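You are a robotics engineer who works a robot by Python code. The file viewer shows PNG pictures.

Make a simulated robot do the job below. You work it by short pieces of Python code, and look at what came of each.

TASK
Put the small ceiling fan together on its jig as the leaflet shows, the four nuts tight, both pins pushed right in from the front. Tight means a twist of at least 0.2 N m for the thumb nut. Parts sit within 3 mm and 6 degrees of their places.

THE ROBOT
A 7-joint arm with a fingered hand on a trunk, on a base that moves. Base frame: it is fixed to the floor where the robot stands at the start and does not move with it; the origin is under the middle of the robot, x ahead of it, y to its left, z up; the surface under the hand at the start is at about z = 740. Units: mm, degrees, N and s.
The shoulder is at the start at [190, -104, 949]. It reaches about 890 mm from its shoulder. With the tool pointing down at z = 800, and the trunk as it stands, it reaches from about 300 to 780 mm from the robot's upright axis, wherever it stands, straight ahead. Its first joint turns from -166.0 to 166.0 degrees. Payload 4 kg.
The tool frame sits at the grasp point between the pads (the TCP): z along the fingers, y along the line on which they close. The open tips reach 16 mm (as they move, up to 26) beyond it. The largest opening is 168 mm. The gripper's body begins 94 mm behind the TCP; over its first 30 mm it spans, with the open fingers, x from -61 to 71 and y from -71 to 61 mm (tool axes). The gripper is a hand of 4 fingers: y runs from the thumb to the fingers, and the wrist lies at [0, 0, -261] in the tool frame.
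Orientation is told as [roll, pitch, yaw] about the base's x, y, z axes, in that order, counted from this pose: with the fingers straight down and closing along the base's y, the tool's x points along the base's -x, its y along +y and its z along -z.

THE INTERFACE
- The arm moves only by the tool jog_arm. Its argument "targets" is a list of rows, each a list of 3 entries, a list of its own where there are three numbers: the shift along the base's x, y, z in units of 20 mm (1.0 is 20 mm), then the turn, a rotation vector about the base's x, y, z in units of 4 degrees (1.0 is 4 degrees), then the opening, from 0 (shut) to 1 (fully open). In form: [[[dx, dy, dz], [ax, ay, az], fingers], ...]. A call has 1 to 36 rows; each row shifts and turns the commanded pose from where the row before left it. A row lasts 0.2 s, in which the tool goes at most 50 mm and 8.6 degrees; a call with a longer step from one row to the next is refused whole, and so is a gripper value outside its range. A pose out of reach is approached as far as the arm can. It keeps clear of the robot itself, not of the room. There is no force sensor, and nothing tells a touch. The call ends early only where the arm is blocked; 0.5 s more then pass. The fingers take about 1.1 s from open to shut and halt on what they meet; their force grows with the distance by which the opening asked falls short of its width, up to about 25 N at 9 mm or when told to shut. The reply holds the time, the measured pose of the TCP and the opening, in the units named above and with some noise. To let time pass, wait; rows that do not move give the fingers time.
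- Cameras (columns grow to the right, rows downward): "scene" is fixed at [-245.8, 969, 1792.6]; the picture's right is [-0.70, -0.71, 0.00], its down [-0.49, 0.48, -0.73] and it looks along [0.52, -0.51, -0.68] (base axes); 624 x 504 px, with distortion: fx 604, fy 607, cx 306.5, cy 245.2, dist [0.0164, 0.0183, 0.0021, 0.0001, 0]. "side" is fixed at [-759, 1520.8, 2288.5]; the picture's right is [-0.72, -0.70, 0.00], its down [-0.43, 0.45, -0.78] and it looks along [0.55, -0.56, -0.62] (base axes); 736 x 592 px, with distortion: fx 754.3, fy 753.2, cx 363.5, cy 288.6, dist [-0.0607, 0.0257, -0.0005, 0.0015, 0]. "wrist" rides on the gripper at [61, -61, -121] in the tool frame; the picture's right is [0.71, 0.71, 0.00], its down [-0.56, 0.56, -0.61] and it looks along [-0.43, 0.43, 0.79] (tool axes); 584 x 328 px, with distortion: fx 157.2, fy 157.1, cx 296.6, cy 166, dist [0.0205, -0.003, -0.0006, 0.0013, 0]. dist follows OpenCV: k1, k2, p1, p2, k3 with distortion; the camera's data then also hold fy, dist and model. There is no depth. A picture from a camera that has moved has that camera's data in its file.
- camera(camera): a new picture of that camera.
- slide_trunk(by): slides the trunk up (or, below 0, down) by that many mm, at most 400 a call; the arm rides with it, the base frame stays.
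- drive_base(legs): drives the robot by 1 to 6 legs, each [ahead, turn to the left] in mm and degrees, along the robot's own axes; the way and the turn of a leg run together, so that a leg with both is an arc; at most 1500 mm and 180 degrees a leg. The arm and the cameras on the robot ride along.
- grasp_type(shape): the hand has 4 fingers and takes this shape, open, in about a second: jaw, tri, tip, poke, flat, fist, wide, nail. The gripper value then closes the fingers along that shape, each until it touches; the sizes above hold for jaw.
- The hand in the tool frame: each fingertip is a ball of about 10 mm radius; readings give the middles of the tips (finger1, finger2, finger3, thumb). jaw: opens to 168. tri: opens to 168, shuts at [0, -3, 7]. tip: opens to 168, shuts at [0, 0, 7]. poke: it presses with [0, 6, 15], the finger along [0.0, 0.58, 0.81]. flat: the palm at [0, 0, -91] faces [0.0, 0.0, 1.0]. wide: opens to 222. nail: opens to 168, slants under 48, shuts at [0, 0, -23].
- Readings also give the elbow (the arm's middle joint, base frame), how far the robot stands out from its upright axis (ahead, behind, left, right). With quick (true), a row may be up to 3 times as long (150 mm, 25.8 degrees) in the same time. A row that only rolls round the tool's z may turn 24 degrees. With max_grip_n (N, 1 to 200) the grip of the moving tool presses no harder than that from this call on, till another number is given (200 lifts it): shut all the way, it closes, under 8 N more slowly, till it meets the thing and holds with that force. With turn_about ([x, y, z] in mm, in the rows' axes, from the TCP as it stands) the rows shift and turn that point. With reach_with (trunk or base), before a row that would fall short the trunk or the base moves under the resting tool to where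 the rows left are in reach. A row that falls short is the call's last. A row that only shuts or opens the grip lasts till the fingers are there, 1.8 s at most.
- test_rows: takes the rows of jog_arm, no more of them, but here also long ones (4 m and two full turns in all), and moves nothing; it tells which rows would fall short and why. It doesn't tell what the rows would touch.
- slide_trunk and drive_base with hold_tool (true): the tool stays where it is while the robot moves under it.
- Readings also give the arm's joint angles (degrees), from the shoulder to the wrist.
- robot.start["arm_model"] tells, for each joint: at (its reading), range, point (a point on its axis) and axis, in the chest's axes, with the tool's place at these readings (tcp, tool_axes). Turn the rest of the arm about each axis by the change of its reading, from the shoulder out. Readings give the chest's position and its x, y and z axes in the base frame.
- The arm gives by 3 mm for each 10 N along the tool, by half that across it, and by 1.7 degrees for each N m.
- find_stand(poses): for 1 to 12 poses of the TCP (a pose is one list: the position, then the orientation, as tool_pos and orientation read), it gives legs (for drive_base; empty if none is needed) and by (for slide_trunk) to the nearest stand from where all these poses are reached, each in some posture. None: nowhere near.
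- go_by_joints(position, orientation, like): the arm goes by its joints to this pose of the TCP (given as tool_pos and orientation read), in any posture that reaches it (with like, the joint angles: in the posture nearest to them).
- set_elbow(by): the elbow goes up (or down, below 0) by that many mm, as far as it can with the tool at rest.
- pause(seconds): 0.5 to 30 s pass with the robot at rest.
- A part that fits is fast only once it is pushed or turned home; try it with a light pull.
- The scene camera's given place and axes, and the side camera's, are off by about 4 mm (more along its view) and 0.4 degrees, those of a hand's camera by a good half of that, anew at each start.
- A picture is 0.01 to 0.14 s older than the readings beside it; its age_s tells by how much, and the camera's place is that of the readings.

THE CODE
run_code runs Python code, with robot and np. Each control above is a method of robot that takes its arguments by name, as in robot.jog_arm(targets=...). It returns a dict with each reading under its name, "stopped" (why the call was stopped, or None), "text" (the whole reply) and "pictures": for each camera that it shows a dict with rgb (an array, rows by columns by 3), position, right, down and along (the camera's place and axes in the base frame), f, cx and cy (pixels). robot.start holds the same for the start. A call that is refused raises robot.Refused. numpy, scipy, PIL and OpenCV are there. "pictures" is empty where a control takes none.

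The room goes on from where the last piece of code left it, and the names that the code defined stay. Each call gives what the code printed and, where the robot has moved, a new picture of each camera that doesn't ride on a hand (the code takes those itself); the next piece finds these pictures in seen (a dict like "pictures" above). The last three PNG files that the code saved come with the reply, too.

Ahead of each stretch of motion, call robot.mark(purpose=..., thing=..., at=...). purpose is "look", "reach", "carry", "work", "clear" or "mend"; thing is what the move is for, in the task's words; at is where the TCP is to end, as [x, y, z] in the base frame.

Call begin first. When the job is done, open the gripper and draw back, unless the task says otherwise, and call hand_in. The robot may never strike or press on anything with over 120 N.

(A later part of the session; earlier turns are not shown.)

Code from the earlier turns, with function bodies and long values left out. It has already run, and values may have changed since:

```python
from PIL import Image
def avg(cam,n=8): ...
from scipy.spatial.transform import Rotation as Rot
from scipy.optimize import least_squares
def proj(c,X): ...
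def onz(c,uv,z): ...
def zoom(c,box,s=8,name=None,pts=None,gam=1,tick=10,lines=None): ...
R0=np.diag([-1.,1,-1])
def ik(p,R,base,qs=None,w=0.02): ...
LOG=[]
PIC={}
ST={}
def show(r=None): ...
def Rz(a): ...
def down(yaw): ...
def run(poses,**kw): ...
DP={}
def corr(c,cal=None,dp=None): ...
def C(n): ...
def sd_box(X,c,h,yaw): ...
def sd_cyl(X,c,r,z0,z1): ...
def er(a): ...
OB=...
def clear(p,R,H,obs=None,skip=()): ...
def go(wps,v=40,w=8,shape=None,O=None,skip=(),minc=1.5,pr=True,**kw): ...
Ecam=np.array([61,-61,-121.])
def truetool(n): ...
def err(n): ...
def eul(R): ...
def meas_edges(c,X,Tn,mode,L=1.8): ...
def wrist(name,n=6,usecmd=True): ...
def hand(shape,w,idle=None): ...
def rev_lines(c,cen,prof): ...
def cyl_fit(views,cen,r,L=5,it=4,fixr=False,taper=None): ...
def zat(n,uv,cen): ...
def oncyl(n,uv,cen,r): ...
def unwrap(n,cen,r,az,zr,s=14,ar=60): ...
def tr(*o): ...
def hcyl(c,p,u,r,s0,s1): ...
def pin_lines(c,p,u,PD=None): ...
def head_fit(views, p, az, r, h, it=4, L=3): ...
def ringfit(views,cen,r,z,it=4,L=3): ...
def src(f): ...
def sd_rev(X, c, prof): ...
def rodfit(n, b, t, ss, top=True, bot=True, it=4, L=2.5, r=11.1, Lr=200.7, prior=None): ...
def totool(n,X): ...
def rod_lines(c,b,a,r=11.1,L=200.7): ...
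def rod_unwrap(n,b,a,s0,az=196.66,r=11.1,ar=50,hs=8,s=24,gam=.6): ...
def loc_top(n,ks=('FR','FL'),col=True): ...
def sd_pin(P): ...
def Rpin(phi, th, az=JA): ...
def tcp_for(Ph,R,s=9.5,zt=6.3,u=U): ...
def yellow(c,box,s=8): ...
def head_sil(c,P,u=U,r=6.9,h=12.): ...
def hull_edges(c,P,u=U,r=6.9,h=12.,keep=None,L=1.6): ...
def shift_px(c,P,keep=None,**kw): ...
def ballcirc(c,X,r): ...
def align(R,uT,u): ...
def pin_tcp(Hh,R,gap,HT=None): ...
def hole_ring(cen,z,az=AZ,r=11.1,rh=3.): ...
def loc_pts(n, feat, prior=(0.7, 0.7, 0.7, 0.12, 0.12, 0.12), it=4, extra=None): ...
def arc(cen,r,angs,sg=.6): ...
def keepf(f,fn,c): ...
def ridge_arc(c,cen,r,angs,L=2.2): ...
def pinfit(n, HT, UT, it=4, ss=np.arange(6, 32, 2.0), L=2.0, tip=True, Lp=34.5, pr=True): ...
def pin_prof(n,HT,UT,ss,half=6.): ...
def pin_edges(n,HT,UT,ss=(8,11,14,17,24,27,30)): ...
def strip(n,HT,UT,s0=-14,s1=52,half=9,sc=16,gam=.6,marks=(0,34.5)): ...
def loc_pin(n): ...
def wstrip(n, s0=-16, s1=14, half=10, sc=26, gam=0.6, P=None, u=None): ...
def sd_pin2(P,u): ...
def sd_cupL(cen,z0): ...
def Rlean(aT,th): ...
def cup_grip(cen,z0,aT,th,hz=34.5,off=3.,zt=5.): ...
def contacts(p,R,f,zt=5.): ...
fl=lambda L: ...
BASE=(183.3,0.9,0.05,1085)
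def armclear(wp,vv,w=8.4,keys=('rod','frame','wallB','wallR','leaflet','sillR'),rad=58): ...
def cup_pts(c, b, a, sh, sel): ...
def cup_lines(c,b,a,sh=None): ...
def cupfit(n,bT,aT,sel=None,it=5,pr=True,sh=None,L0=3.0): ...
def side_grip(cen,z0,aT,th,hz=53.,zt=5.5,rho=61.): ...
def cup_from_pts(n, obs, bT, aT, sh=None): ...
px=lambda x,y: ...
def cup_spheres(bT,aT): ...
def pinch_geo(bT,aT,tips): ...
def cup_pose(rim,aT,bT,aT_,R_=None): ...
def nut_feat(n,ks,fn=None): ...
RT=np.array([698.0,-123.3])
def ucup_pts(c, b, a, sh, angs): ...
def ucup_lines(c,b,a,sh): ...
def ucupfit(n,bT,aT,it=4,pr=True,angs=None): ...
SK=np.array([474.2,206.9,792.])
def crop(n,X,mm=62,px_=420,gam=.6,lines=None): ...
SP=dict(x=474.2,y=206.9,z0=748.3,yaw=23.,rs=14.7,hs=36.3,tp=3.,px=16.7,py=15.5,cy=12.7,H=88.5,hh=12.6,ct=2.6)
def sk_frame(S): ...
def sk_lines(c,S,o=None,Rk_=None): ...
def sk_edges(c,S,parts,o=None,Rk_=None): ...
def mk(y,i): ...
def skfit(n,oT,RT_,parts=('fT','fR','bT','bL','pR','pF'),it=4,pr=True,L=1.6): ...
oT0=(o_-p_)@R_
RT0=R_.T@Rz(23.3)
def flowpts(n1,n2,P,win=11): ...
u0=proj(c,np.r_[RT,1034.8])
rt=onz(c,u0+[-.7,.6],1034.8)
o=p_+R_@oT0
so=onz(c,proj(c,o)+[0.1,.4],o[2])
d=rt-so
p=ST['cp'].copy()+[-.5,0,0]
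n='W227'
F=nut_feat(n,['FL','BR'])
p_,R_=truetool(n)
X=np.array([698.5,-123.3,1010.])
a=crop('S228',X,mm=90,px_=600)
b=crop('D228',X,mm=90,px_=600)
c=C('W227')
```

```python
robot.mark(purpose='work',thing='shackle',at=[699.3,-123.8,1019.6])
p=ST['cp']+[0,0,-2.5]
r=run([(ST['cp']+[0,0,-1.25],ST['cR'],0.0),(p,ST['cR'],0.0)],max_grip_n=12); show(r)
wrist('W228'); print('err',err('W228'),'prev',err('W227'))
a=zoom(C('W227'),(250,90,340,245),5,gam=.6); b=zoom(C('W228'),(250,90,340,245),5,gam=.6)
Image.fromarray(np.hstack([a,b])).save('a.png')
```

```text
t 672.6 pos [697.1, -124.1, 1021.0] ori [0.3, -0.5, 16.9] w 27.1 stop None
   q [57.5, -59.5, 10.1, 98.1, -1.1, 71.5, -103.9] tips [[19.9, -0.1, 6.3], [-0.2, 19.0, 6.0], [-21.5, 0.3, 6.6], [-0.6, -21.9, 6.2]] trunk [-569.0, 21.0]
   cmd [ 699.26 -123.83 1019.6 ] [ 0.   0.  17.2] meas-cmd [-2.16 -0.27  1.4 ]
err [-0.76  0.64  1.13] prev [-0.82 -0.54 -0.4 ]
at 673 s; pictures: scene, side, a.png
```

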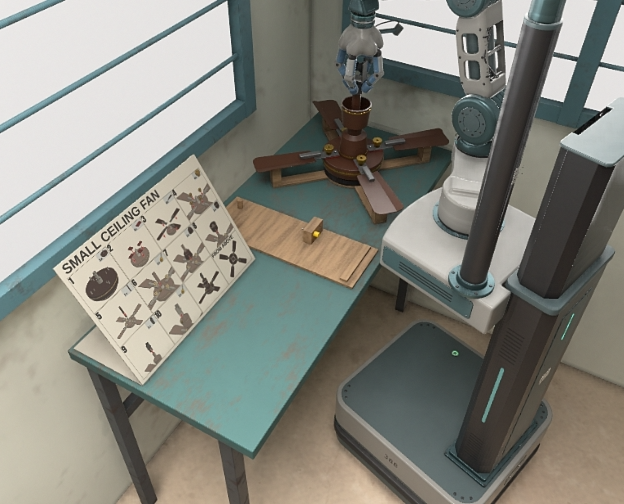

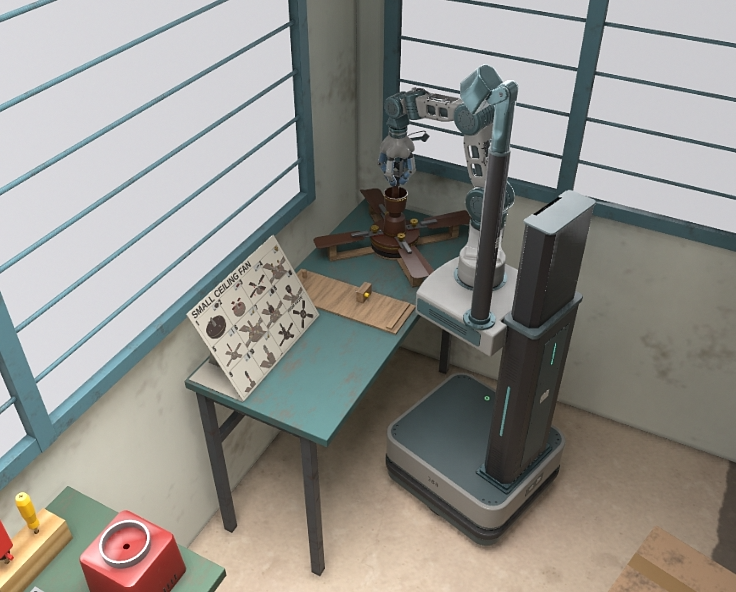

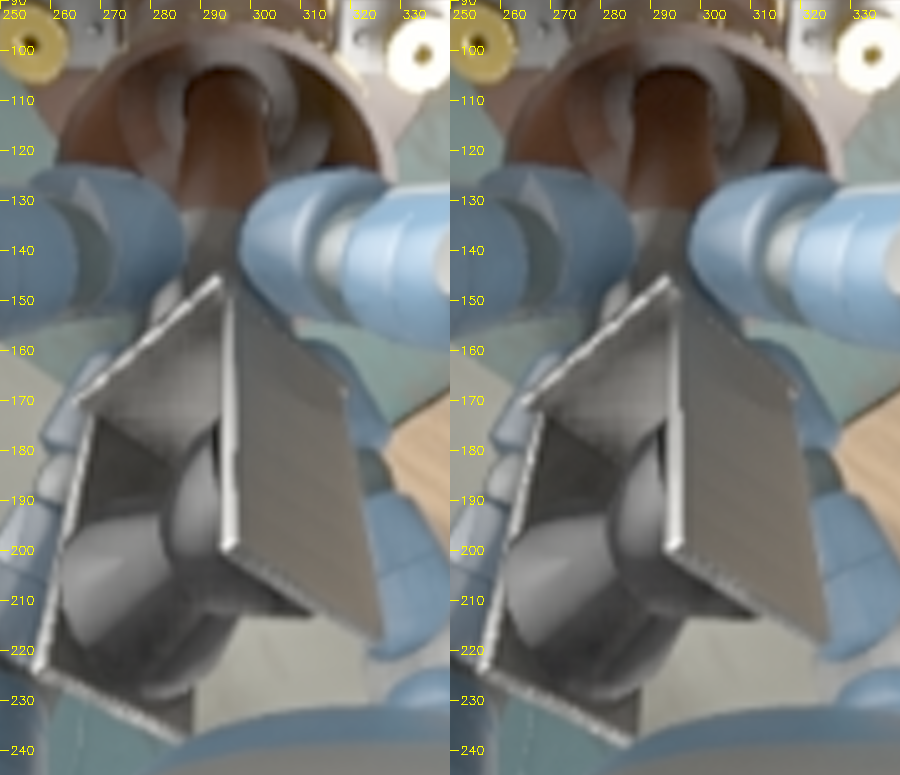

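```python
n='W228'
loc_pts(n,nut_feat(n,['FR','BR','FL']))
p,R=truetool(n); o=p+R@oT0; Rk=R@RT0; print(o,eul(Rk))
c=C(n)
L=sk_lines(c,SP,o,Rk)
a=zoom(c,(245,90,345,245),6,gam=.6,lines=L)
PIC['S229']=avg('scene',16); cs=corr(PIC['S229'])
b=crop('S229',np.array([698.5,-123.3,1010.]),mm=90,px_=930,lines=sk_lines(cs,SP,o,Rk))
Image.fromarray(np.hstack([a,b])).save('a.png')
for k in range(205,229):
    nn='W%d'%k
    if nn in PIC: print(nn,truetool(nn)[0].round(1),eul(truetool(nn)[1]@down(0).T), nn in DP)
```

```text
W228 dp [-0.24 -0.94  0.43  0.12 -0.01 -0.24] res [(-0.08, 0.42), (-0.18, 0.22), (-0.07, 0.19)] err [-1.34 -0.39  1.38]
[ 697.85 -124.28  995.37] [ 0.1  -0.12 17.3 ]
W205 [761.8 240.6 794.2] [ 12.01  11.83 -17.25] False
W206 [761.2 240.5 819.5] [ 12.27  12.07 -17.15] False
W207 [ 699.8 -102.8 1091.2] [ 12.58  11.73 -71.88] True
W208 [ 678.  -158.7 1017.6] [ 12.58  13.95 -72.2 ] False
W209 [ 678.9 -159.1  995.1] [ 12.55  13.96 -72.24] False
W210 [ 677.8 -159.   871.4] [ 12.52  13.94 -72.2 ] False
W211 [ 678.  -159.9  853.7] [ 12.52  13.87 -71.9 ] True
W212 [ 678.  -160.   853.8] [ 12.52  13.88 -71.87] True
W213 [630.7 241.1 860.4] [ -0.12  -0.17 -28.69] False
W214 [630.7 241.3 821.3] [ -0.04  -0.21 -28.71] False
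W215 [630.7 241.2 821.3] [  0.01  -0.21 -28.71] False
W216 [ 697.7 -122.8 1116.5] [ -0.04  -0.17 -28.68] False
W217 [ 698.  -123.1 1091.7] [ -0.05  -0.23 -28.7 ] False
W218 [ 698.  -123.4  969.2] [ -0.02  -0.21 -28.68] False
W219 [ 697.1 -123.6  958.2] [ -0.12  -0.22 -28.54] True
W220 [ 697.4 -123.6  957.2] [ -0.16  -0.29 -28.61] True
W221 [ 697.8 -122.2  957.3] [ -0.05  -0.16 -28.65] False
W222 [473.9 207.  862. ] [-0.05 -0.28 23.29] False
W223 [474.7 206.9 773.9] [ 0.02 -0.3  23.22] False
W224 [474.7 206.8 773.8] [ 0.02 -0.29 23.22] False
W225 [ 698.3 -122.6 1090.3] [ 0.33 -0.36 16.98] False
W226 [ 699.3 -123.5 1050.3] [ 0.21 -0.34 16.91] False
W227 [ 698.4 -124.4 1021.7] [ 0.1  -0.33 17.19] True
W228 [ 697.9 -124.2 1021. ] [ 0.12 -0.41 17.22] True
at 673 s; pictures: a.png
```

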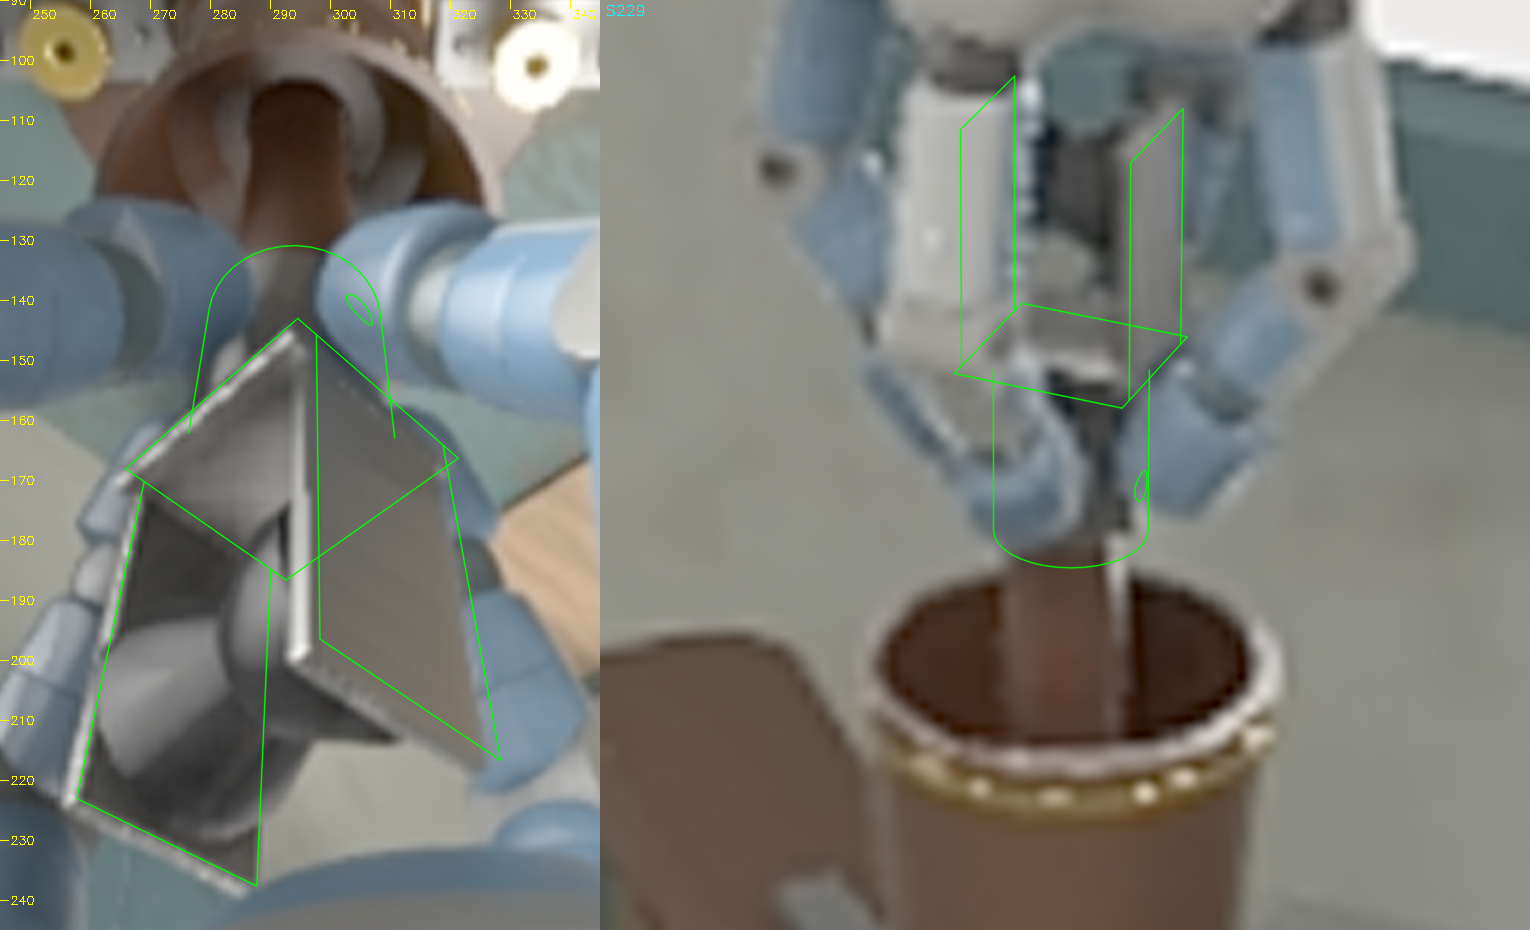

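```python
ims=[]
for n in ['W223','W224','W225','W226','W227','W228']:
    p,R=truetool(n); L=sk_lines(C(n),SP,p+R@oT0,R@RT0)
    ims.append(zoom(C(n),(245,120,340,245),5,gam=.6,lines=L))
Image.fromarray(np.vstack([np.hstack(ims[:3]),np.hstack(ims[3:])])).save('a.png')
```

```text
at 673 s; pictures: a.png
```

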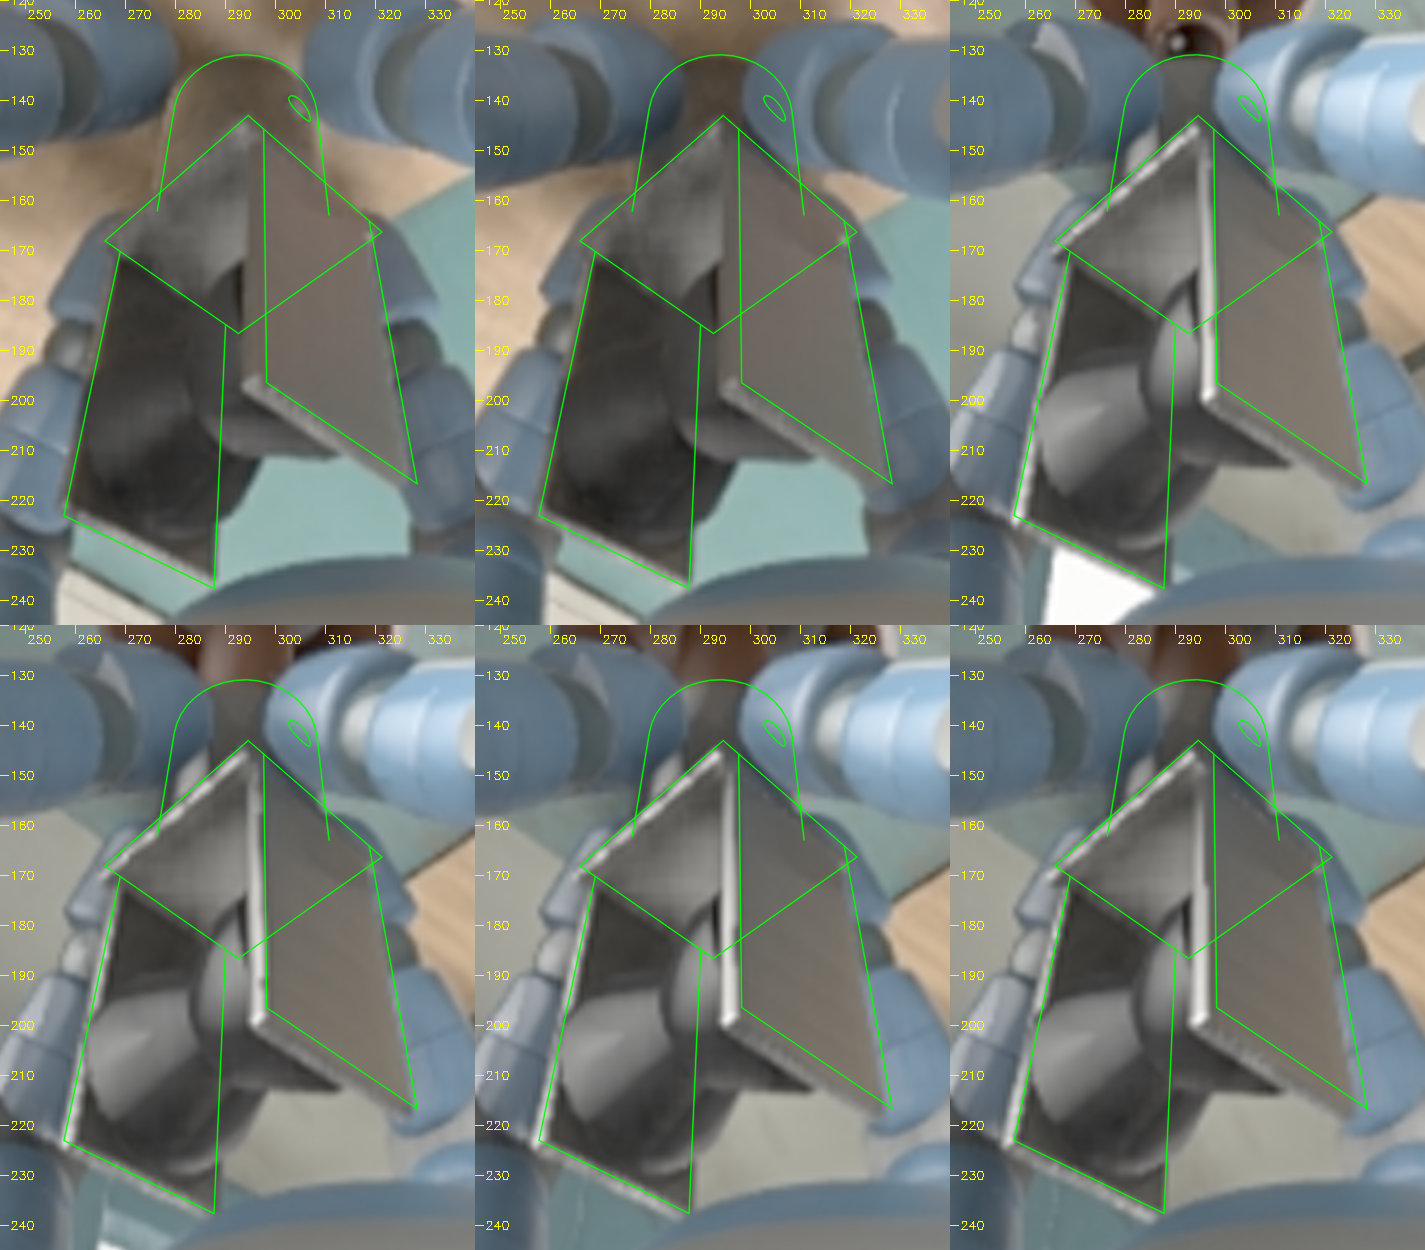

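```python
def skfit2(n,oT,RT_,parts=('fT','fR','bT','bL','pR','pF'),it=5,L=1.6,pri=[1,1,2,2,2,3]):
    c=C(n); p,R=truetool(n); o0=p+R@oT; R0_=R@RT_; x=np.zeros(6)
    def pose(x): Q=Rot.from_rotvec(np.radians(x[3:])).as_matrix(); m=o0+R0_@[0,0,19.]; return m+x[:3]+Q@(o0-m),Q@R0_
    for i in range(it):
        X,Tn=sk_edges(c,SP,parts,*pose(x)); q,nn=meas_edges(c,X,Tn,['grad']*len(X),L if i<2 else 1.1)
        s=least_squares(lambda y:np.r_[((proj(c,sk_edges(c,SP,parts,*pose(y))[0])-q)*nn).sum(1)/.4,y/pri],x,loss='soft_l1'); x=s.x
    o,Rr=pose(x); print(n,'d',x.round(2),'res',round(np.median(np.abs(s.fun))*.4,2),'base',o,'rpy',eul(Rr))
    return (o-p)@R,R.T@Rr
ims=[]
oT,RTk=oT0+[0,0,-2.0],RT0
for n in ['W225','W226','W227','W228']:
    oT,RTk=skfit2(n,oT,RTk,parts=('fT','fR','bT','bL','pR','bR','fL'))
    p,R=truetool(n); L=sk_lines(C(n),SP,p+R@oT,R@RTk)
    ims.append(zoom(C(n),(245,120,340,245),6,gam=.6,lines=L))
Image.fromarray(np.hstack(ims[1:])).save('a.png')
```

```text
W225 d [ 0.4   0.52 -1.91 -2.38  1.05  1.24] res 0.27 base [ 698.26 -122.84 1064.79] rpy [-1.64  1.66 18.27]
W226 d [ 0.27 -0.05  0.07 -0.03 -0.24  0.05] res 0.22 base [ 699.56 -123.84 1024.82] rpy [-1.87  1.46 18.25]
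W227 d [-0.05 -0.04  0.26  0.34  0.26 -0.09] res 0.19 base [ 698.61 -124.72  996.51] rpy [-1.58  1.61 18.44]
W228 d [ 0.09 -0.24  0.22 -0.01  0.28  0.15] res 0.36 base [ 698.12 -124.79  996.02] rpy [-1.47  1.8  18.63]
at 673 s; pictures: a.png
```

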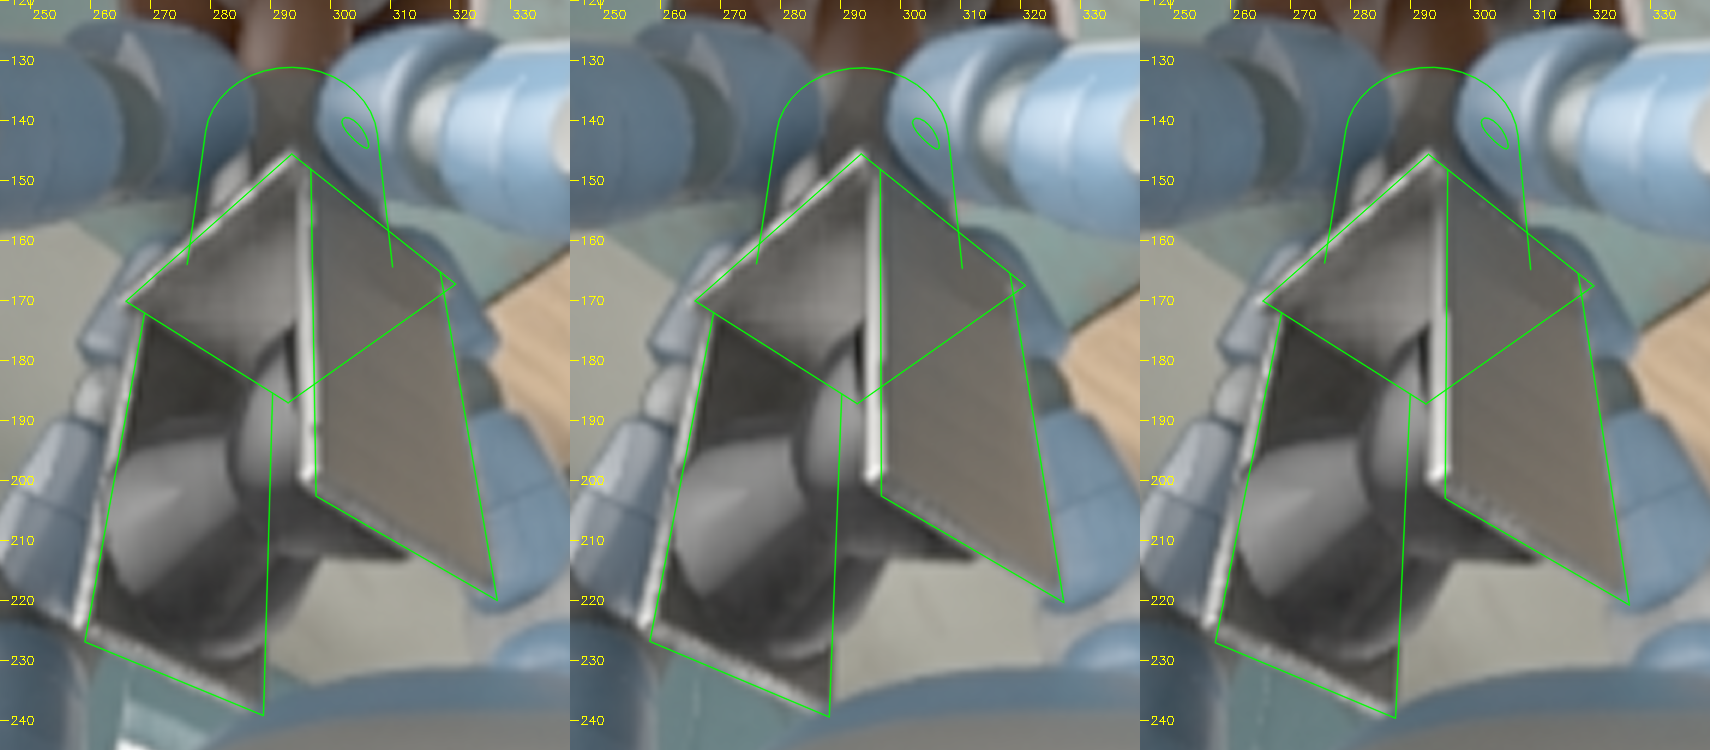

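```python
def sd_shackle(o,yaw):
    Rk=Rz(yaw)
    def f(X):
        a=sd_cyl(X,o,15.,o[2],o[2]+35.5)
        b=sd_box(X,o+[0,0,37.],np.array([17.5,16,1.5]),yaw)
        c=sd_box(X,o+[0,0,(38.5+89)/2],np.array([17.5,12.7,(89-38.5)/2]),yaw)
        return np.minimum(np.minimum(a,b),c)
    return f
SO=np.array([698.2,-123.8,997.5]); SY=17.3
OB['shackle']=sd_shackle(SO,SY)
tob=ST['tobj']; ST['tobj']=None
U3=er(SY); V3=er(SY+90); H2=SO+[0,0,13.1]-15*U3
for phi in (-60,-45,-34,-20,-10,0,10,20,30,45):
    R=Rpin(phi,8,SY); p=tcp_for(H2,R,10,3.8,U3)
    q,e=ik(p,R,BASE,np.array(ST['r']['joint angles']))
    cam=p+R@Ecam-H2
    print(phi,fl(clear(p,R,hand('tipa',14))[:3]),fl(clear(p,R,hand('tipa',30))[:2]),q.round(0),np.round(e,1),'cam',np.round([cam@U3,cam@V3,cam[2]]))
ST['tobj']=tob
```

```text
-60 [(-1.9, 'shackle'), (4.8, 'rod'), (18.3, 'cupU')] [(-2.7, 'shackle'), (5.8, 'rod')] [  37.  -94.   16.  135.   74.   39. -100.] 0.0 cam [-88.  69. 110.]
-45 [(-1.9, 'shackle'), (5.8, 'rod'), (23.1, 'cupU')] [(-2.4, 'shackle'), (8.2, 'rod')] [  44.  -93.    5.  130.   64.   42. -109.] 0.0 cam [-88.  38. 125.]
-34 [(-1.4, 'shackle'), (6.7, 'rod'), (25.1, 'cupU')] [(-0.4, 'shackle'), (10.0, 'rod')] [  49.  -88.    0.  125.   54.   46. -113.] 0.0 cam [-88.  14. 130.]
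-20 [(0.1, 'shackle'), (7.8, 'rod'), (28.3, 'cupU')] [(3.7, 'shackle'), (12.1, 'rod')] [  55.  -80.   -3.  120.   35.   52. -114.] 0.0 cam [-88. -18. 129.]
-10 [(-0.1, 'shackle'), (8.4, 'rod'), (30.9, 'cupU')] [(-0.1, 'shackle'), (13.2, 'rod')] [  60.  -72.   -2.  115.   17.   56. -110.] 0.0 cam [-88. -40. 124.]
0 [(0.6, 'shackle'), (8.9, 'rod'), (33.6, 'cupU')] [(0.6, 'shackle'), (13.8, 'rod')] [  64.  -64.    2.  110.   -5.   60. -103.] 0.0 cam [-88. -61. 115.]
10 [(-0.1, 'shackle'), (8.9, 'rod'), (30.9, 'cupU')] [(-0.1, 'shackle'), (13.9, 'rod')] [ 66. -54.   8. 105. -28.  63. -93.] 0.0 cam [-88. -80. 103.]
20 [(0.1, 'shackle'), (8.3, 'rod'), (28.3, 'cupU')] [(3.7, 'shackle'), (12.8, 'rod')] [ 63. -40.  15. 100. -51.  63. -82.] 0.0 cam [-88. -97.  87.]
30 [(-1.1, 'shackle'), (7.5, 'rod'), (26.0, 'cupU')] [(0.5, 'shackle'), (11.3, 'rod')] [ 58. -27.  24.  93. -72.  63. -70.] 0.0 cam [ -88. -110.   69.]
45 [(-1.9, 'shackle'), (4.1, 'wallR'), (6.1, 'rod')] [(-2.4, 'shackle'), (4.1, 'wallR')] [ 51. -11.  30.  97. -82.  59. -71.] 26.1 cam [ -88. -125.   38.]
at 673 s; pictures: none, as the robot has not moved
```

```python
tob=ST['tobj']; ST['tobj']=None
for th in (8,12):
  for phi in (-34,-25,-20,-15,0):
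    R=Rpin(phi,th,SY); p=tcp_for(H2,R,10,3.8,U3); H=hand('tipa',14); X=H[:,:3]@R.T+p; d=OB['shackle'](X)-H[:,3]; i=np.argsort(d)[:5]
    print(th,phi,[(H[k].round(0).tolist(),round(float(d[k]),1)) for k in i])
ST['tobj']=tob
for n in ['W185','W186','W187','W188','W189','W190','W191','W192','W193','W194','W195','W196']:
    if n in PIC: print(n,truetool(n)[0].round(1),PIC[n]['r']['grip_width'],PIC[n]['r']['fingertips'])
a=zoom(C('W187'),(120,40,480,300),3,gam=.6,tick=50); Image.fromarray(a).save('a.png')
```

```text
8 -34 [([0.0, -23.0, -4.0, 10.0], -1.4), ([0.0, -27.0, -9.0, 10.0], -1.1), ([0.0, -31.0, -15.0, 10.0], -0.1), ([0.0, -34.0, -20.0, 10.0], 0.6), ([0.0, -38.0, -26.0, 10.0], 1.4)]
8 -25 [([0.0, -27.0, -9.0, 10.0], -0.7), ([0.0, -23.0, -4.0, 10.0], -0.1), ([0.0, -31.0, -15.0, 10.0], 1.2), ([0.0, -34.0, -20.0, 10.0], 3.2), ([0.0, 16.0, 7.0, 9.0], 3.6)]
8 -20 [([0.0, -27.0, -9.0, 10.0], 0.1), ([0.0, -23.0, -4.0, 10.0], 1.2), ([0.0, -31.0, -15.0, 10.0], 1.8), ([0.0, 16.0, 7.0, 9.0], 4.0), ([0.0, -16.0, 7.0, 9.0], 5.2)]
8 -15 [([0.0, -27.0, -9.0, 10.0], 1.3), ([-62.0, 0.0, -74.0, 12.0], 2.2), ([0.0, -23.0, -4.0, 10.0], 2.7), ([0.0, -31.0, -15.0, 10.0], 2.9), ([-66.0, 0.0, -68.0, 12.0], 3.4)]
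8 0 [([-62.0, 0.0, -74.0, 12.0], 0.6), ([-66.0, 0.0, -68.0, 12.0], 1.8), ([-58.0, 0.0, -79.0, 12.0], 3.0), ([0.0, 16.0, 7.0, 9.0], 5.1), ([0.0, -16.0, 7.0, 9.0], 5.1)]
12 -34 [([0.0, -23.0, -4.0, 10.0], -0.9), ([0.0, -27.0, -9.0, 10.0], -0.2), ([0.0, -31.0, -15.0, 10.0], 1.2), ([0.0, -20.0, 2.0, 10.0], 1.9), ([0.0, -34.0, -20.0, 10.0], 2.3)]
12 -25 [([0.0, -27.0, -9.0, 10.0], 0.2), ([0.0, -23.0, -4.0, 10.0], 0.4), ([0.0, -31.0, -15.0, 10.0], 2.3), ([0.0, 16.0, 7.0, 9.0], 3.5), ([0.0, -20.0, 2.0, 10.0], 3.9)]
12 -20 [([0.0, -27.0, -9.0, 10.0], 1.0), ([0.0, -23.0, -4.0, 10.0], 1.6), ([0.0, -31.0, -15.0, 10.0], 2.9), ([0.0, 16.0, 7.0, 9.0], 3.9), ([0.0, -16.0, 7.0, 9.0], 5.0)]
12 -15 [([-66.0, 0.0, -68.0, 12.0], 0.7), ([0.0, -27.0, -9.0, 10.0], 2.1), ([-62.0, 0.0, -74.0, 12.0], 2.3), ([-70.0, 0.0, -62.0, 12.0], 2.6), ([0.0, -23.0, -4.0, 10.0], 3.1)]
12 0 [([-66.0, 0.0, -68.0, 12.0], -1.2), ([-70.0, 0.0, -62.0, 12.0], 0.7), ([-62.0, 0.0, -74.0, 12.0], 1.0), ([-74.0, 0.0, -57.0, 12.0], 4.8), ([0.0, -16.0, 7.0, 9.0], 4.9)]
W185 [554.3 135.4 781.8] 24.8 [[123.8, 0.4, -13.0], [-0.9, 20.5, 5.8], [-124.4, 0.0, -11.6], [-0.1, -21.8, 7.8]]
W186 [554.  136.1 782.1] 20.1 [[99.7, -0.1, 3.8], [0.2, 12.4, 2.9], [-99.0, 0.0, 4.2], [0.1, -11.8, 2.5]]
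W187 [552.6 137.5 780.4] 20.5 [[99.7, -0.1, 3.8], [0.0, 13.1, 2.9], [-99.0, 0.0, 4.2], [0.1, -13.1, 4.5]]
W188 [514.3 125.8 815.5] 20.4 [[98.5, 0.1, 4.4], [0.0, 13.1, 2.9], [-97.2, 0.4, 5.3], [0.1, -13.1, 4.5]]
W189 [ 636.  -139.9  858.4] 20.1 [[98.5, 0.1, 4.4], [-0.2, 11.9, 3.3], [-97.2, 0.4, 5.3], [0.1, -13.1, 4.5]]
W190 [ 641.7 -137.3  859.4] 20.1 [[98.5, 0.1, 4.4], [-0.2, 11.9, 3.3], [-97.2, 0.4, 5.3], [0.1, -13.1, 4.5]]
W191 [ 648.9 -134.7  859.5] 18.4 [[97.2, -0.5, 4.3], [0.2, 11.1, 3.2], [-97.2, 0.4, 5.3], [0.6, -14.7, 5.0]]
W192 [ 672.6 -128.5  859.8] 17.7 [[97.2, -0.5, 4.3], [-0.1, 11.9, 3.3], [-97.2, 0.4, 5.3], [-0.6, -14.1, 5.3]]
W193 [ 677.4 -127.2  860.5] 17.7 [[97.2, -0.5, 4.3], [0.7, 11.9, 4.3], [-97.2, 0.4, 5.3], [-0.3, -13.2, 4.4]]
W194 [ 674.6 -127.9  860.8] 17.7 [[97.2, -0.5, 4.3], [0.7, 11.9, 4.3], [-97.2, 0.4, 5.3], [-0.3, -13.2, 4.4]]
W195 [ 672.7 -128.5  860.7] 17.7 [[97.2, -0.5, 4.3], [0.7, 11.9, 4.3], [-97.2, 0.4, 5.3], [-0.3, -13.2, 4.4]]
W196 [ 677.9 -126.7  860.8] 17.7 [[97.2, -0.5, 4.3], [0.7, 11.9, 4.3], [-97.2, 0.4, 5.3], [0.4, -12.0, 3.8]]
at 673 s; pictures: a.png
```

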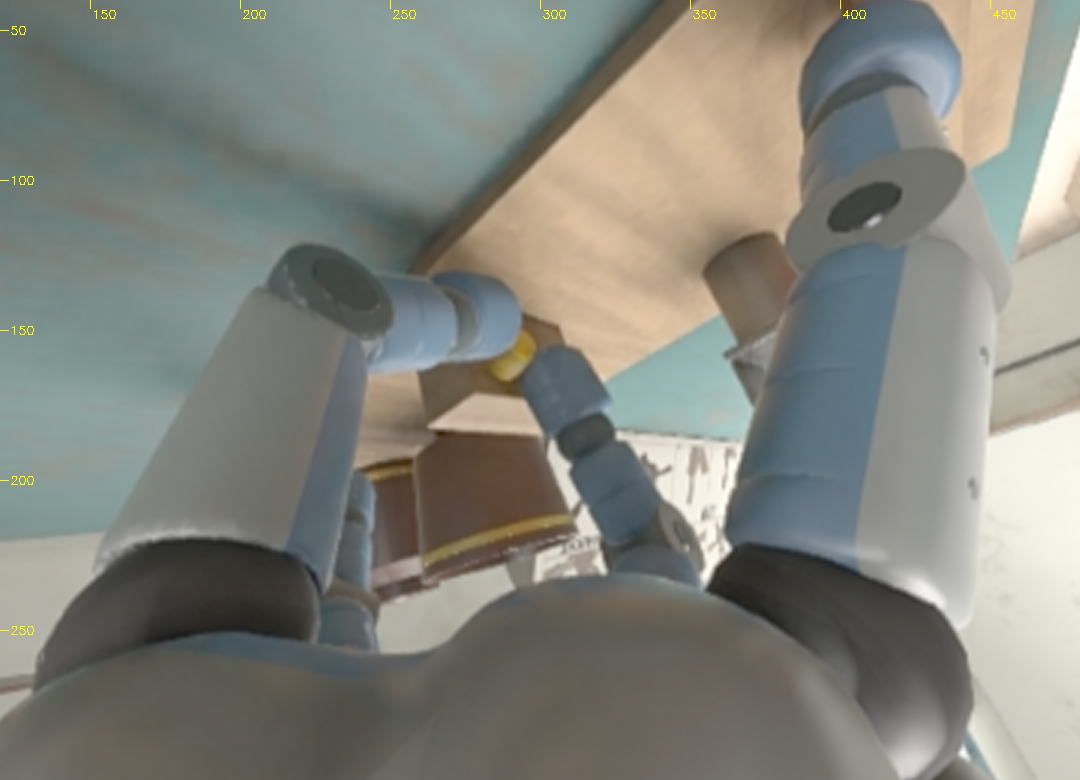

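```python
tob=ST['tobj']; ST['tobj']=None
Hh=hand('tipc',8)
phis=(-45,-40,-34,-30,-25,-20,-17,-14,-10)
print('out  ',phis)
for out in (45,41,35,30,25,20,15,10,6,3,0):
    row=[]
    for phi in phis:
        R=Rpin(phi,8,SY); p=tcp_for(H2-out*U3,R,10.5,3.8,U3)
        row.append(float(clear(p,R,Hh,obs={'s':OB['shackle']})[0][0]))
    print(out,row)
ST['tobj']=tob
```

```text
out   (-45, -40, -34, -30, -25, -20, -17, -14, -10)
45 [-5.3, -7.5, -9.9, -10.2, -10.7, -11.7, -12.9, -14.6, -16.1]
41 [-4.6, -6.4, -7.6, -7.7, -8.2, -10.8, -11.2, -13.2, -15.1]
35 [-0.3, -1.5, -2.6, -3.0, -5.2, -7.6, -9.5, -11.1, -14.0]
30 [3.5, 2.2, 1.5, 0.4, -2.1, -5.0, -7.5, -9.3, -13.0]
25 [7.6, 6.6, 5.7, 3.8, 0.9, -2.6, -5.1, -8.3, -13.0]
20 [11.7, 10.8, 9.2, 7.2, 4.0, -1.1, -4.5, -7.9, -11.7]
15 [13.7, 13.8, 12.8, 10.6, 5.7, 0.6, -2.5, -6.1, -9.8]
10 [8.7, 8.9, 9.1, 9.3, 8.1, 2.8, -0.9, -4.6, -7.8]
6 [4.8, 4.9, 5.3, 5.3, 5.3, 4.1, 0.6, -2.4, -4.6]
3 [1.8, 2.0, 2.3, 2.3, 2.3, 2.7, 2.4, -0.4, -2.3]
0 [-1.1, -0.8, -0.7, -0.7, -0.7, -0.2, 0.3, 0.9, -0.5]
at 673 s; pictures: none, as the robot has not moved
```

```python
last=None
for i,r in enumerate(LOG):
    ft=np.array(r.get('fingertips',[[0]*3]*4))
    if abs(ft[0,0])>80 and abs(ft[1,1])<60:
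        key=(round(ft[0,0]/3),round(r['grip_width']/2))
        if key!=last: print(i,r['time_s'],r['grip_width'],ft.tolist(),r.get('grasp type',''))
        last=key
print(LOG[-1].keys())
tob=ST['tobj']; ST['tobj']=None
phis=(-100,-90,-80,-70,-60,-50)
print('out  ',phis)
for out in (45,41,38,35,30,20,10,3,0):
    row=[]
    for phi in phis:
        R=Rpin(phi,8,SY); p=tcp_for(H2-out*U3,R,10.5,3.8,U3)
        c_=clear(p,R,Hh)[0]; row.append((float(c_[0]),c_[1][:4]))
    print(out,row)
for phi in phis:
    R=Rpin(phi,8,SY); p=tcp_for(H2-41*U3,R,10.5,3.8,U3); q,e=ik(p,R,BASE,np.array([37,-94,16,135,74,39,-100.])); print(phi,q.round(0),round(e,1))
ST['tobj']=tob
```

```text
8.9 [[122.5, -0.4, -11.7], [0.3, 32.7, 6.1], [-122.4, 0.7, -10.3], [0.6, -32.6, 5.8]] 
14 24.5 49.5 [[122.5, -0.4, -11.7], [0.0, 34.2, 6.3], [-123.6, -0.5, -12.5], [0.6, -32.6, 5.8]] 
15 27.6 58.8 [[122.5, -0.4, -11.7], [-0.1, 38.6, 7.6], [-123.6, -0.5, -12.5], [-0.3, -37.8, 6.3]] 
17 29.7 47.9 [[116.3, -0.9, -7.7], [0.0, 32.0, 6.8], [-119.1, -0.3, -7.9], [-0.4, -33.3, 8.0]] 
18 30.7 46.5 [[113.9, -0.4, -4.7], [0.2, 32.5, 7.3], [-110.4, -0.2, -3.1], [0.1, -33.2, 7.0]] 
23 40.2 56.3 [[122.6, -0.4, -12.6], [0.6, 38.3, 7.3], [-123.2, 1.1, -11.3], [0.0, -37.3, 6.2]] 
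26 47.3 47.2 [[116.4, -0.4, -6.6], [0.3, 33.0, 6.4], [-117.1, -0.4, -6.8], [0.1, -33.8, 6.9]] 
27 48.3 47.2 [[111.6, 0.2, -3.0], [0.3, 33.0, 6.4], [-113.5, 0.0, -2.4], [0.1, -33.8, 6.9]] 
31 56.7 57.6 [[123.2, -0.6, -12.6], [0.5, 38.6, 7.2], [-123.2, -0.1, -12.4], [-0.3, -38.0, 7.4]] 
32 60.8 56.0 [[124.1, 0.0, -13.1], [-0.4, 38.0, 6.6], [-124.9, -0.6, -12.0], [-0.3, -38.2, 7.4]] 
34 62.9 46.9 [[115.9, 0.9, -6.1], [-0.6, 32.9, 7.3], [-115.4, 0.3, -6.1], [-0.3, -33.6, 7.2]] 
39 73.5 57.2 [[122.5, 0.1, -12.1], [0.0, 37.3, 7.4], [-123.4, -0.1, -11.7], [-0.3, -38.7, 6.7]] 
66 119.9 64.3 [[119.8, 0.4, -8.3], [0.0, 38.8, 5.5], [-120.3, 0.3, -8.4], [-0.1, -38.1, 5.6]] 
67 120.7 73.3 [[124.3, 0.5, -12.7], [0.6, 44.3, 5.5], [-123.2, -0.3, -11.7], [0.0, -46.9, 7.2]] 
68 121.5 70.5 [[124.3, 0.5, -12.7], [0.2, 44.8, 7.2], [-123.2, -0.3, -11.7], [-0.5, -45.2, 6.8]] 
69 122.2 58.0 [[121.8, -0.1, -10.2], [0.2, 39.1, 7.4], [-120.6, -0.6, -10.8], [0.4, -37.1, 5.6]] 
70 123.2 57.7 [[101.4, -0.2, 2.9], [0.3, 37.5, 6.7], [-102.0, 0.2, 3.6], [-0.1, -36.5, 5.7]] 
71 124.2 57.2 [[97.5, -0.4, 5.3], [0.3, 37.5, 6.7], [-96.9, 0.3, 4.5], [0.0, -36.6, 7.2]] 
75 132.8 53.9 [[97.5, -0.4, 5.3], [0.4, 31.5, 5.0], [-96.9, 0.3, 4.5], [-0.6, -35.6, 6.1]] 
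76 134.2 66.8 [[123.3, 1.1, -11.0], [0.3, 41.8, 6.7], [-123.2, -0.2, -12.2], [0.2, -43.4, 5.6]] 
77 135.1 71.4 [[123.9, 0.5, -12.9], [-0.1, 43.7, 6.0], [-123.8, 0.2, -13.0], [0.4, -45.6, 5.7]] 
78 136.4 27.6 [[123.9, 0.5, -12.9], [-0.1, 23.1, 6.4], [-123.8, 0.2, -13.0], [-0.6, -22.6, 5.6]] 
79 138.2 0.0 [[113.1, -0.3, -3.7], [0.1, 7.7, 6.7], [-113.9, 0.7, -3.5], [-0.6, -5.1, 7.1]] 
80 139.1 0.0 [[97.7, 0.0, 5.7], [0.1, 7.7, 6.7], [-104.2, 0.2, 1.6], [-0.6, -5.1, 7.1]] 
81 143.5 69.2 [[123.5, -0.5, -13.0], [0.7, 44.0, 6.4], [-123.8, -0.1, -13.7], [-0.3, -44.7, 7.5]] 
83 145.6 56.1 [[122.6, 0.0, -10.7], [0.5, 37.7, 6.7], [-121.9, -0.4, -10.7], [0.0, -37.9, 7.2]] 
84 146.4 57.6 [[108.5, 0.0, -0.1], [0.5, 37.7, 6.7], [-107.4, -0.1, 0.8], [0.0, -37.9, 7.2]] 
85 151.5 40.8 [[123.6, 0.4, -12.1], [0.4, 29.4, 6.3], [-124.6, 0.2, -11.6], [0.0, -29.7, 7.0]] 
86 156.5 69.6 [[123.6, 0.4, -12.1], [-0.4, 43.6, 7.1], [-124.6, 0.2, -11.6], [0.8, -44.2, 6.8]] 
87 157.3 58.1 [[122.1, 0.0, -11.1], [-0.4, 38.4, 6.1], [-122.2, 0.4, -10.8], [0.0, -37.9, 6.0]] 
88 158.5 58.8 [[101.0, -0.7, 2.2], [-0.4, 38.4, 6.1], [-98.6, 0.2, 3.7], [0.0, -37.2, 5.0]] 
89 159.5 58.6 [[99.5, 0.3, 4.2], [-0.4, 38.4, 6.1], [-98.6, 0.2, 4.9], [0.0, -37.2, 5.0]] 
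91 165.7 57.4 [[97.1, -0.3, 5.3], [0.3, 36.8, 6.2], [-96.6, -0.2, 5.8], [0.0, -37.2, 5.0]] 
92 167.4 47.2 [[97.1, -0.3, 5.3], [-0.1, 22.3, 1.7], [-96.6, -0.2, 5.8], [0.5, -27.4, 3.7]] 
93 168.4 38.9 [[124.6, 0.2, -12.2], [0.4, 26.5, 6.1], [-123.2, 0.1, -13.1], [-0.3, -26.5, 5.5]] 
94 173.3 68.2 [[124.6, 0.2, -12.2], [0.3, 44.7, 7.2], [-123.2, 0.1, -13.1], [-0.2, -43.9, 6.6]] 
96 175.3 57.6 [[122.4, 0.4, -10.7], [0.0, 37.9, 6.9], [-123.5, -0.8, -11.0], [0.2, -36.7, 5.9]] 
97 176.6 57.9 [[100.1, 0.0, 4.0], [0.0, 37.9, 6.9], [-101.4, 0.4, 4.5], [-0.2, -37.1, 6.3]] 
99 182.7 43.2 [[120.1, -0.2, -8.9], [-0.2, 27.6, 5.1], [-121.9, 0.5, -10.5], [0.4, -29.4, 5.5]] 
100 185.0 40.9 [[123.6, -0.4, -12.6], [0.0, 28.5, 5.5], [-124.3, -0.2, -13.1], [-0.1, -30.4, 6.3]] 
102 189.3 45.9 [[123.6, -0.4, -12.6], [0.2, 32.6, 6.4], [-124.3, -0.2, -13.1], [-0.2, -32.0, 4.9]] 
105 192.6 25.3 [[112.1, -0.1, -3.0], [0.3, 23.1, 6.4], [-112.0, -0.4, -3.8], [-0.4, -20.1, 6.2]] 
106 193.9 25.3 [[99.8, 0.0, 3.6], [0.3, 23.1, 6.4], [-98.0, -0.2, 5.9], [-0.4, -20.1, 6.2]] 
107 195.9 25.2 [[97.0, 0.5, 5.4], [-0.3, 22.2, 6.1], [-96.9, -0.3, 5.4], [-0.4, -20.0, 7.5]] 
113 210.4 41.5 [[122.7, -0.2, -12.4], [-0.3, 29.7, 7.1], [-122.7, 0.2, -12.1], [0.1, -30.3, 7.3]] 
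124 232.0 70.9 [[124.0, -0.2, -11.7], [0.4, 46.3, 7.8], [-123.8, -0.3, -13.8], [0.2, -45.5, 7.4]] 
126 234.2 56.3 [[124.0, -0.2, -11.7], [-0.3, 41.0, 7.6], [-125.1, 0.4, -13.2], [0.3, -37.0, 7.4]] 
127 235.5 58.2 [[108.2, 0.2, 0.4], [-0.1, 39.9, 5.5], [-103.6, 1.1, 2.2], [-0.5, -36.6, 5.9]] 
132 243.4 62.9 [[109.0, 0.1, 0.0], [0.3, 41.1, 6.2], [-98.0, 0.2, 5.2], [-0.4, -39.0, 6.2]] 
133 244.4 72.5 [[123.0, 0.5, -12.1], [0.9, 46.9, 7.3], [-122.4, 0.4, -11.9], [-0.5, -44.3, 6.4]] 
136 252.3 25.7 [[124.5, 0.5, -12.4], [-0.2, 23.9, -22.7], [-123.7, 0.0, -13.3], [-0.2, -22.9, -22.8]] 
138 255.6 28.2 [[124.5, 0.5, -12.4], [-0.6, 27.4, 8.7], [-123.7, 0.0, -13.3], [0.2, -24.3, 7.4]] 
139 257.5 25.5 [[112.0, 0.3, -3.3], [-0.5, 20.2, 4.6], [-111.8, 0.0, -2.8], [0.1, -21.2, 6.0]] 
140 259.3 47.2 [[123.6, 0.3, -13.7], [-0.2, 33.5, 7.7], [-124.3, 0.1, -12.0], [-0.5, -33.6, 7.7]] 
142 262.4 25.8 [[112.0, 0.0, -3.2], [0.1, 20.9, 6.1], [-112.0, 0.1, -2.5], [0.0, -22.1, 5.2]] 
143 263.7 25.8 [[98.7, -0.9, 5.2], [0.1, 20.9, 6.1], [-105.2, -0.1, 1.4], [0.0, -22.1, 5.2]] 
146 277.6 24.0 [[96.9, 0.4, 5.2], [0.3, 20.8, 7.0], [-97.3, -0.2, 5.2], [0.6, -21.1, 5.2]] 
148 280.2 41.4 [[121.6, 0.2, -11.1], [-0.2, 30.8, 6.9], [-122.0, 0.1, -10.8], [0.0, -30.2, 6.0]] 
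149 283.5 69.4 [[124.3, 0.1, -12.7], [0.0, 43.6, 7.0], [-124.0, 0.5, -12.0], [-0.6, -43.9, 8.1]] 
151 285.5 60.6 [[124.3, 0.1, -12.7], [0.0, 41.1, 6.4], [-124.0, 0.5, -12.0], [0.3, -38.0, 6.6]] 
152 286.8 59.5 [[103.7, -0.2, 1.6], [0.3, 39.2, 6.6], [-103.7, -0.1, 1.7], [0.3, -36.6, 5.4]] 
153 288.2 59.0 [[98.1, 0.4, 5.8], [0.3, 39.2, 6.6], [-97.0, 0.5, 5.1], [0.3, -36.6, 5.4]] 
156 291.7 51.2 [[101.9, -0.3, 2.6], [0.5, 24.5, 2.0], [-100.5, -0.1, 2.9], [-0.4, -28.0, 4.1]] 
247 569.6 24.9 [[122.4, -0.3, -11.1], [1.0, 19.3, 5.5], [-123.2, -0.6, -11.9], [-0.4, -21.6, 6.3]] 
249 573.4 20.1 [[99.7, -0.1, 3.8], [0.2, 12.4, 2.9], [-99.0, 0.0, 4.2], [0.1, -11.8, 2.5]] 
254 584.3 18.4 [[97.2, -0.5, 4.3], [0.2, 11.1, 3.2], [-97.2, 0.4, 5.3], [0.6, -14.7, 5.0]] 
262 594.9 29.9 [[119.8, 0.7, -9.7], [0.0, 22.7, 6.2], [-118.6, 0.5, -9.1], [-0.5, -23.6, 6.4]] 
263 596.5 39.5 [[124.5, 0.1, -13.4], [-0.3, 29.2, 6.7], [-124.0, 0.5, -12.4], [0.3, -29.2, 7.4]] 
dict_keys(['stopped', 'text', 'time_s', 'tool_pos', 'orientation', 'grip_width', 'shape', 'fingertips', 'joint angles', 'elbow', "joints allow a turn about the tool's z of", 'trunk travel left (down, up)', 'robot x, y, heading', 'stands out', 'chest position', 'chest axes'])
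out   (-100, -90, -80, -70, -60, -50)
45 [(3.3, 'shac'), (3.4, 'shac'), (3.3, 'shac'), (2.8, 'shac'), (1.1, 'shac'), (-3.0, 'shac')]
41 [(6.5, 'shac'), (6.6, 'shac'), (6.5, 'shac'), (6.0, 'shac'), (2.1, 'shac'), (-2.5, 'shac')]
38 [(9.0, 'shac'), (9.2, 'shac'), (9.0, 'shac'), (7.5, 'shac'), (3.1, 'shac'), (-1.0, 'shac')]
35 [(11.6, 'shac'), (11.8, 'shac'), (11.6, 'shac'), (8.7, 'shac'), (4.6, 'shac'), (1.1, 'shac')]
30 [(13.0, 'cupU'), (16.2, 'shac'), (15.2, 'shac'), (11.4, 'shac'), (8.0, 'shac'), (4.9, 'shac')]
20 [(4.6, 'cupU'), (9.3, 'cupU'), (14.4, 'cupU'), (18.3, 'shac'), (15.3, 'shac'), (12.9, 'shac')]
10 [(-2.6, 'cupU'), (3.2, 'cupU'), (8.6, 'shac'), (8.6, 'shac'), (8.6, 'shac'), (8.7, 'shac')]
3 [(-7.7, 'cupU'), (-0.4, 'cupU'), (1.6, 'shac'), (1.6, 'shac'), (1.6, 'shac'), (1.7, 'shac')]
0 [(-8.8, 'cupU'), (-1.7, 'cupU'), (-1.4, 'shac'), (-1.4, 'shac'), (-1.4, 'shac'), (-1.3, 'shac')]
-100 [ 27. -99.  60. 141.  82.  47. -71.] 0.0
-90 [  34. -106.   48.  140.   82.   46.  -79.] 0.0
-80 [  36. -107.   35.  142.   79.   45.  -83.] 0.0
-70 [  38. -106.   22.  143.   76.   44.  -88.] 0.0
-60 [  40. -104.   11.  143.   73.   44.  -94.] 0.0
-50 [  43. -101.    2.  140.   68.   44. -101.] 0.0
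at 673 s; pictures: none, as the robot has not moved
```

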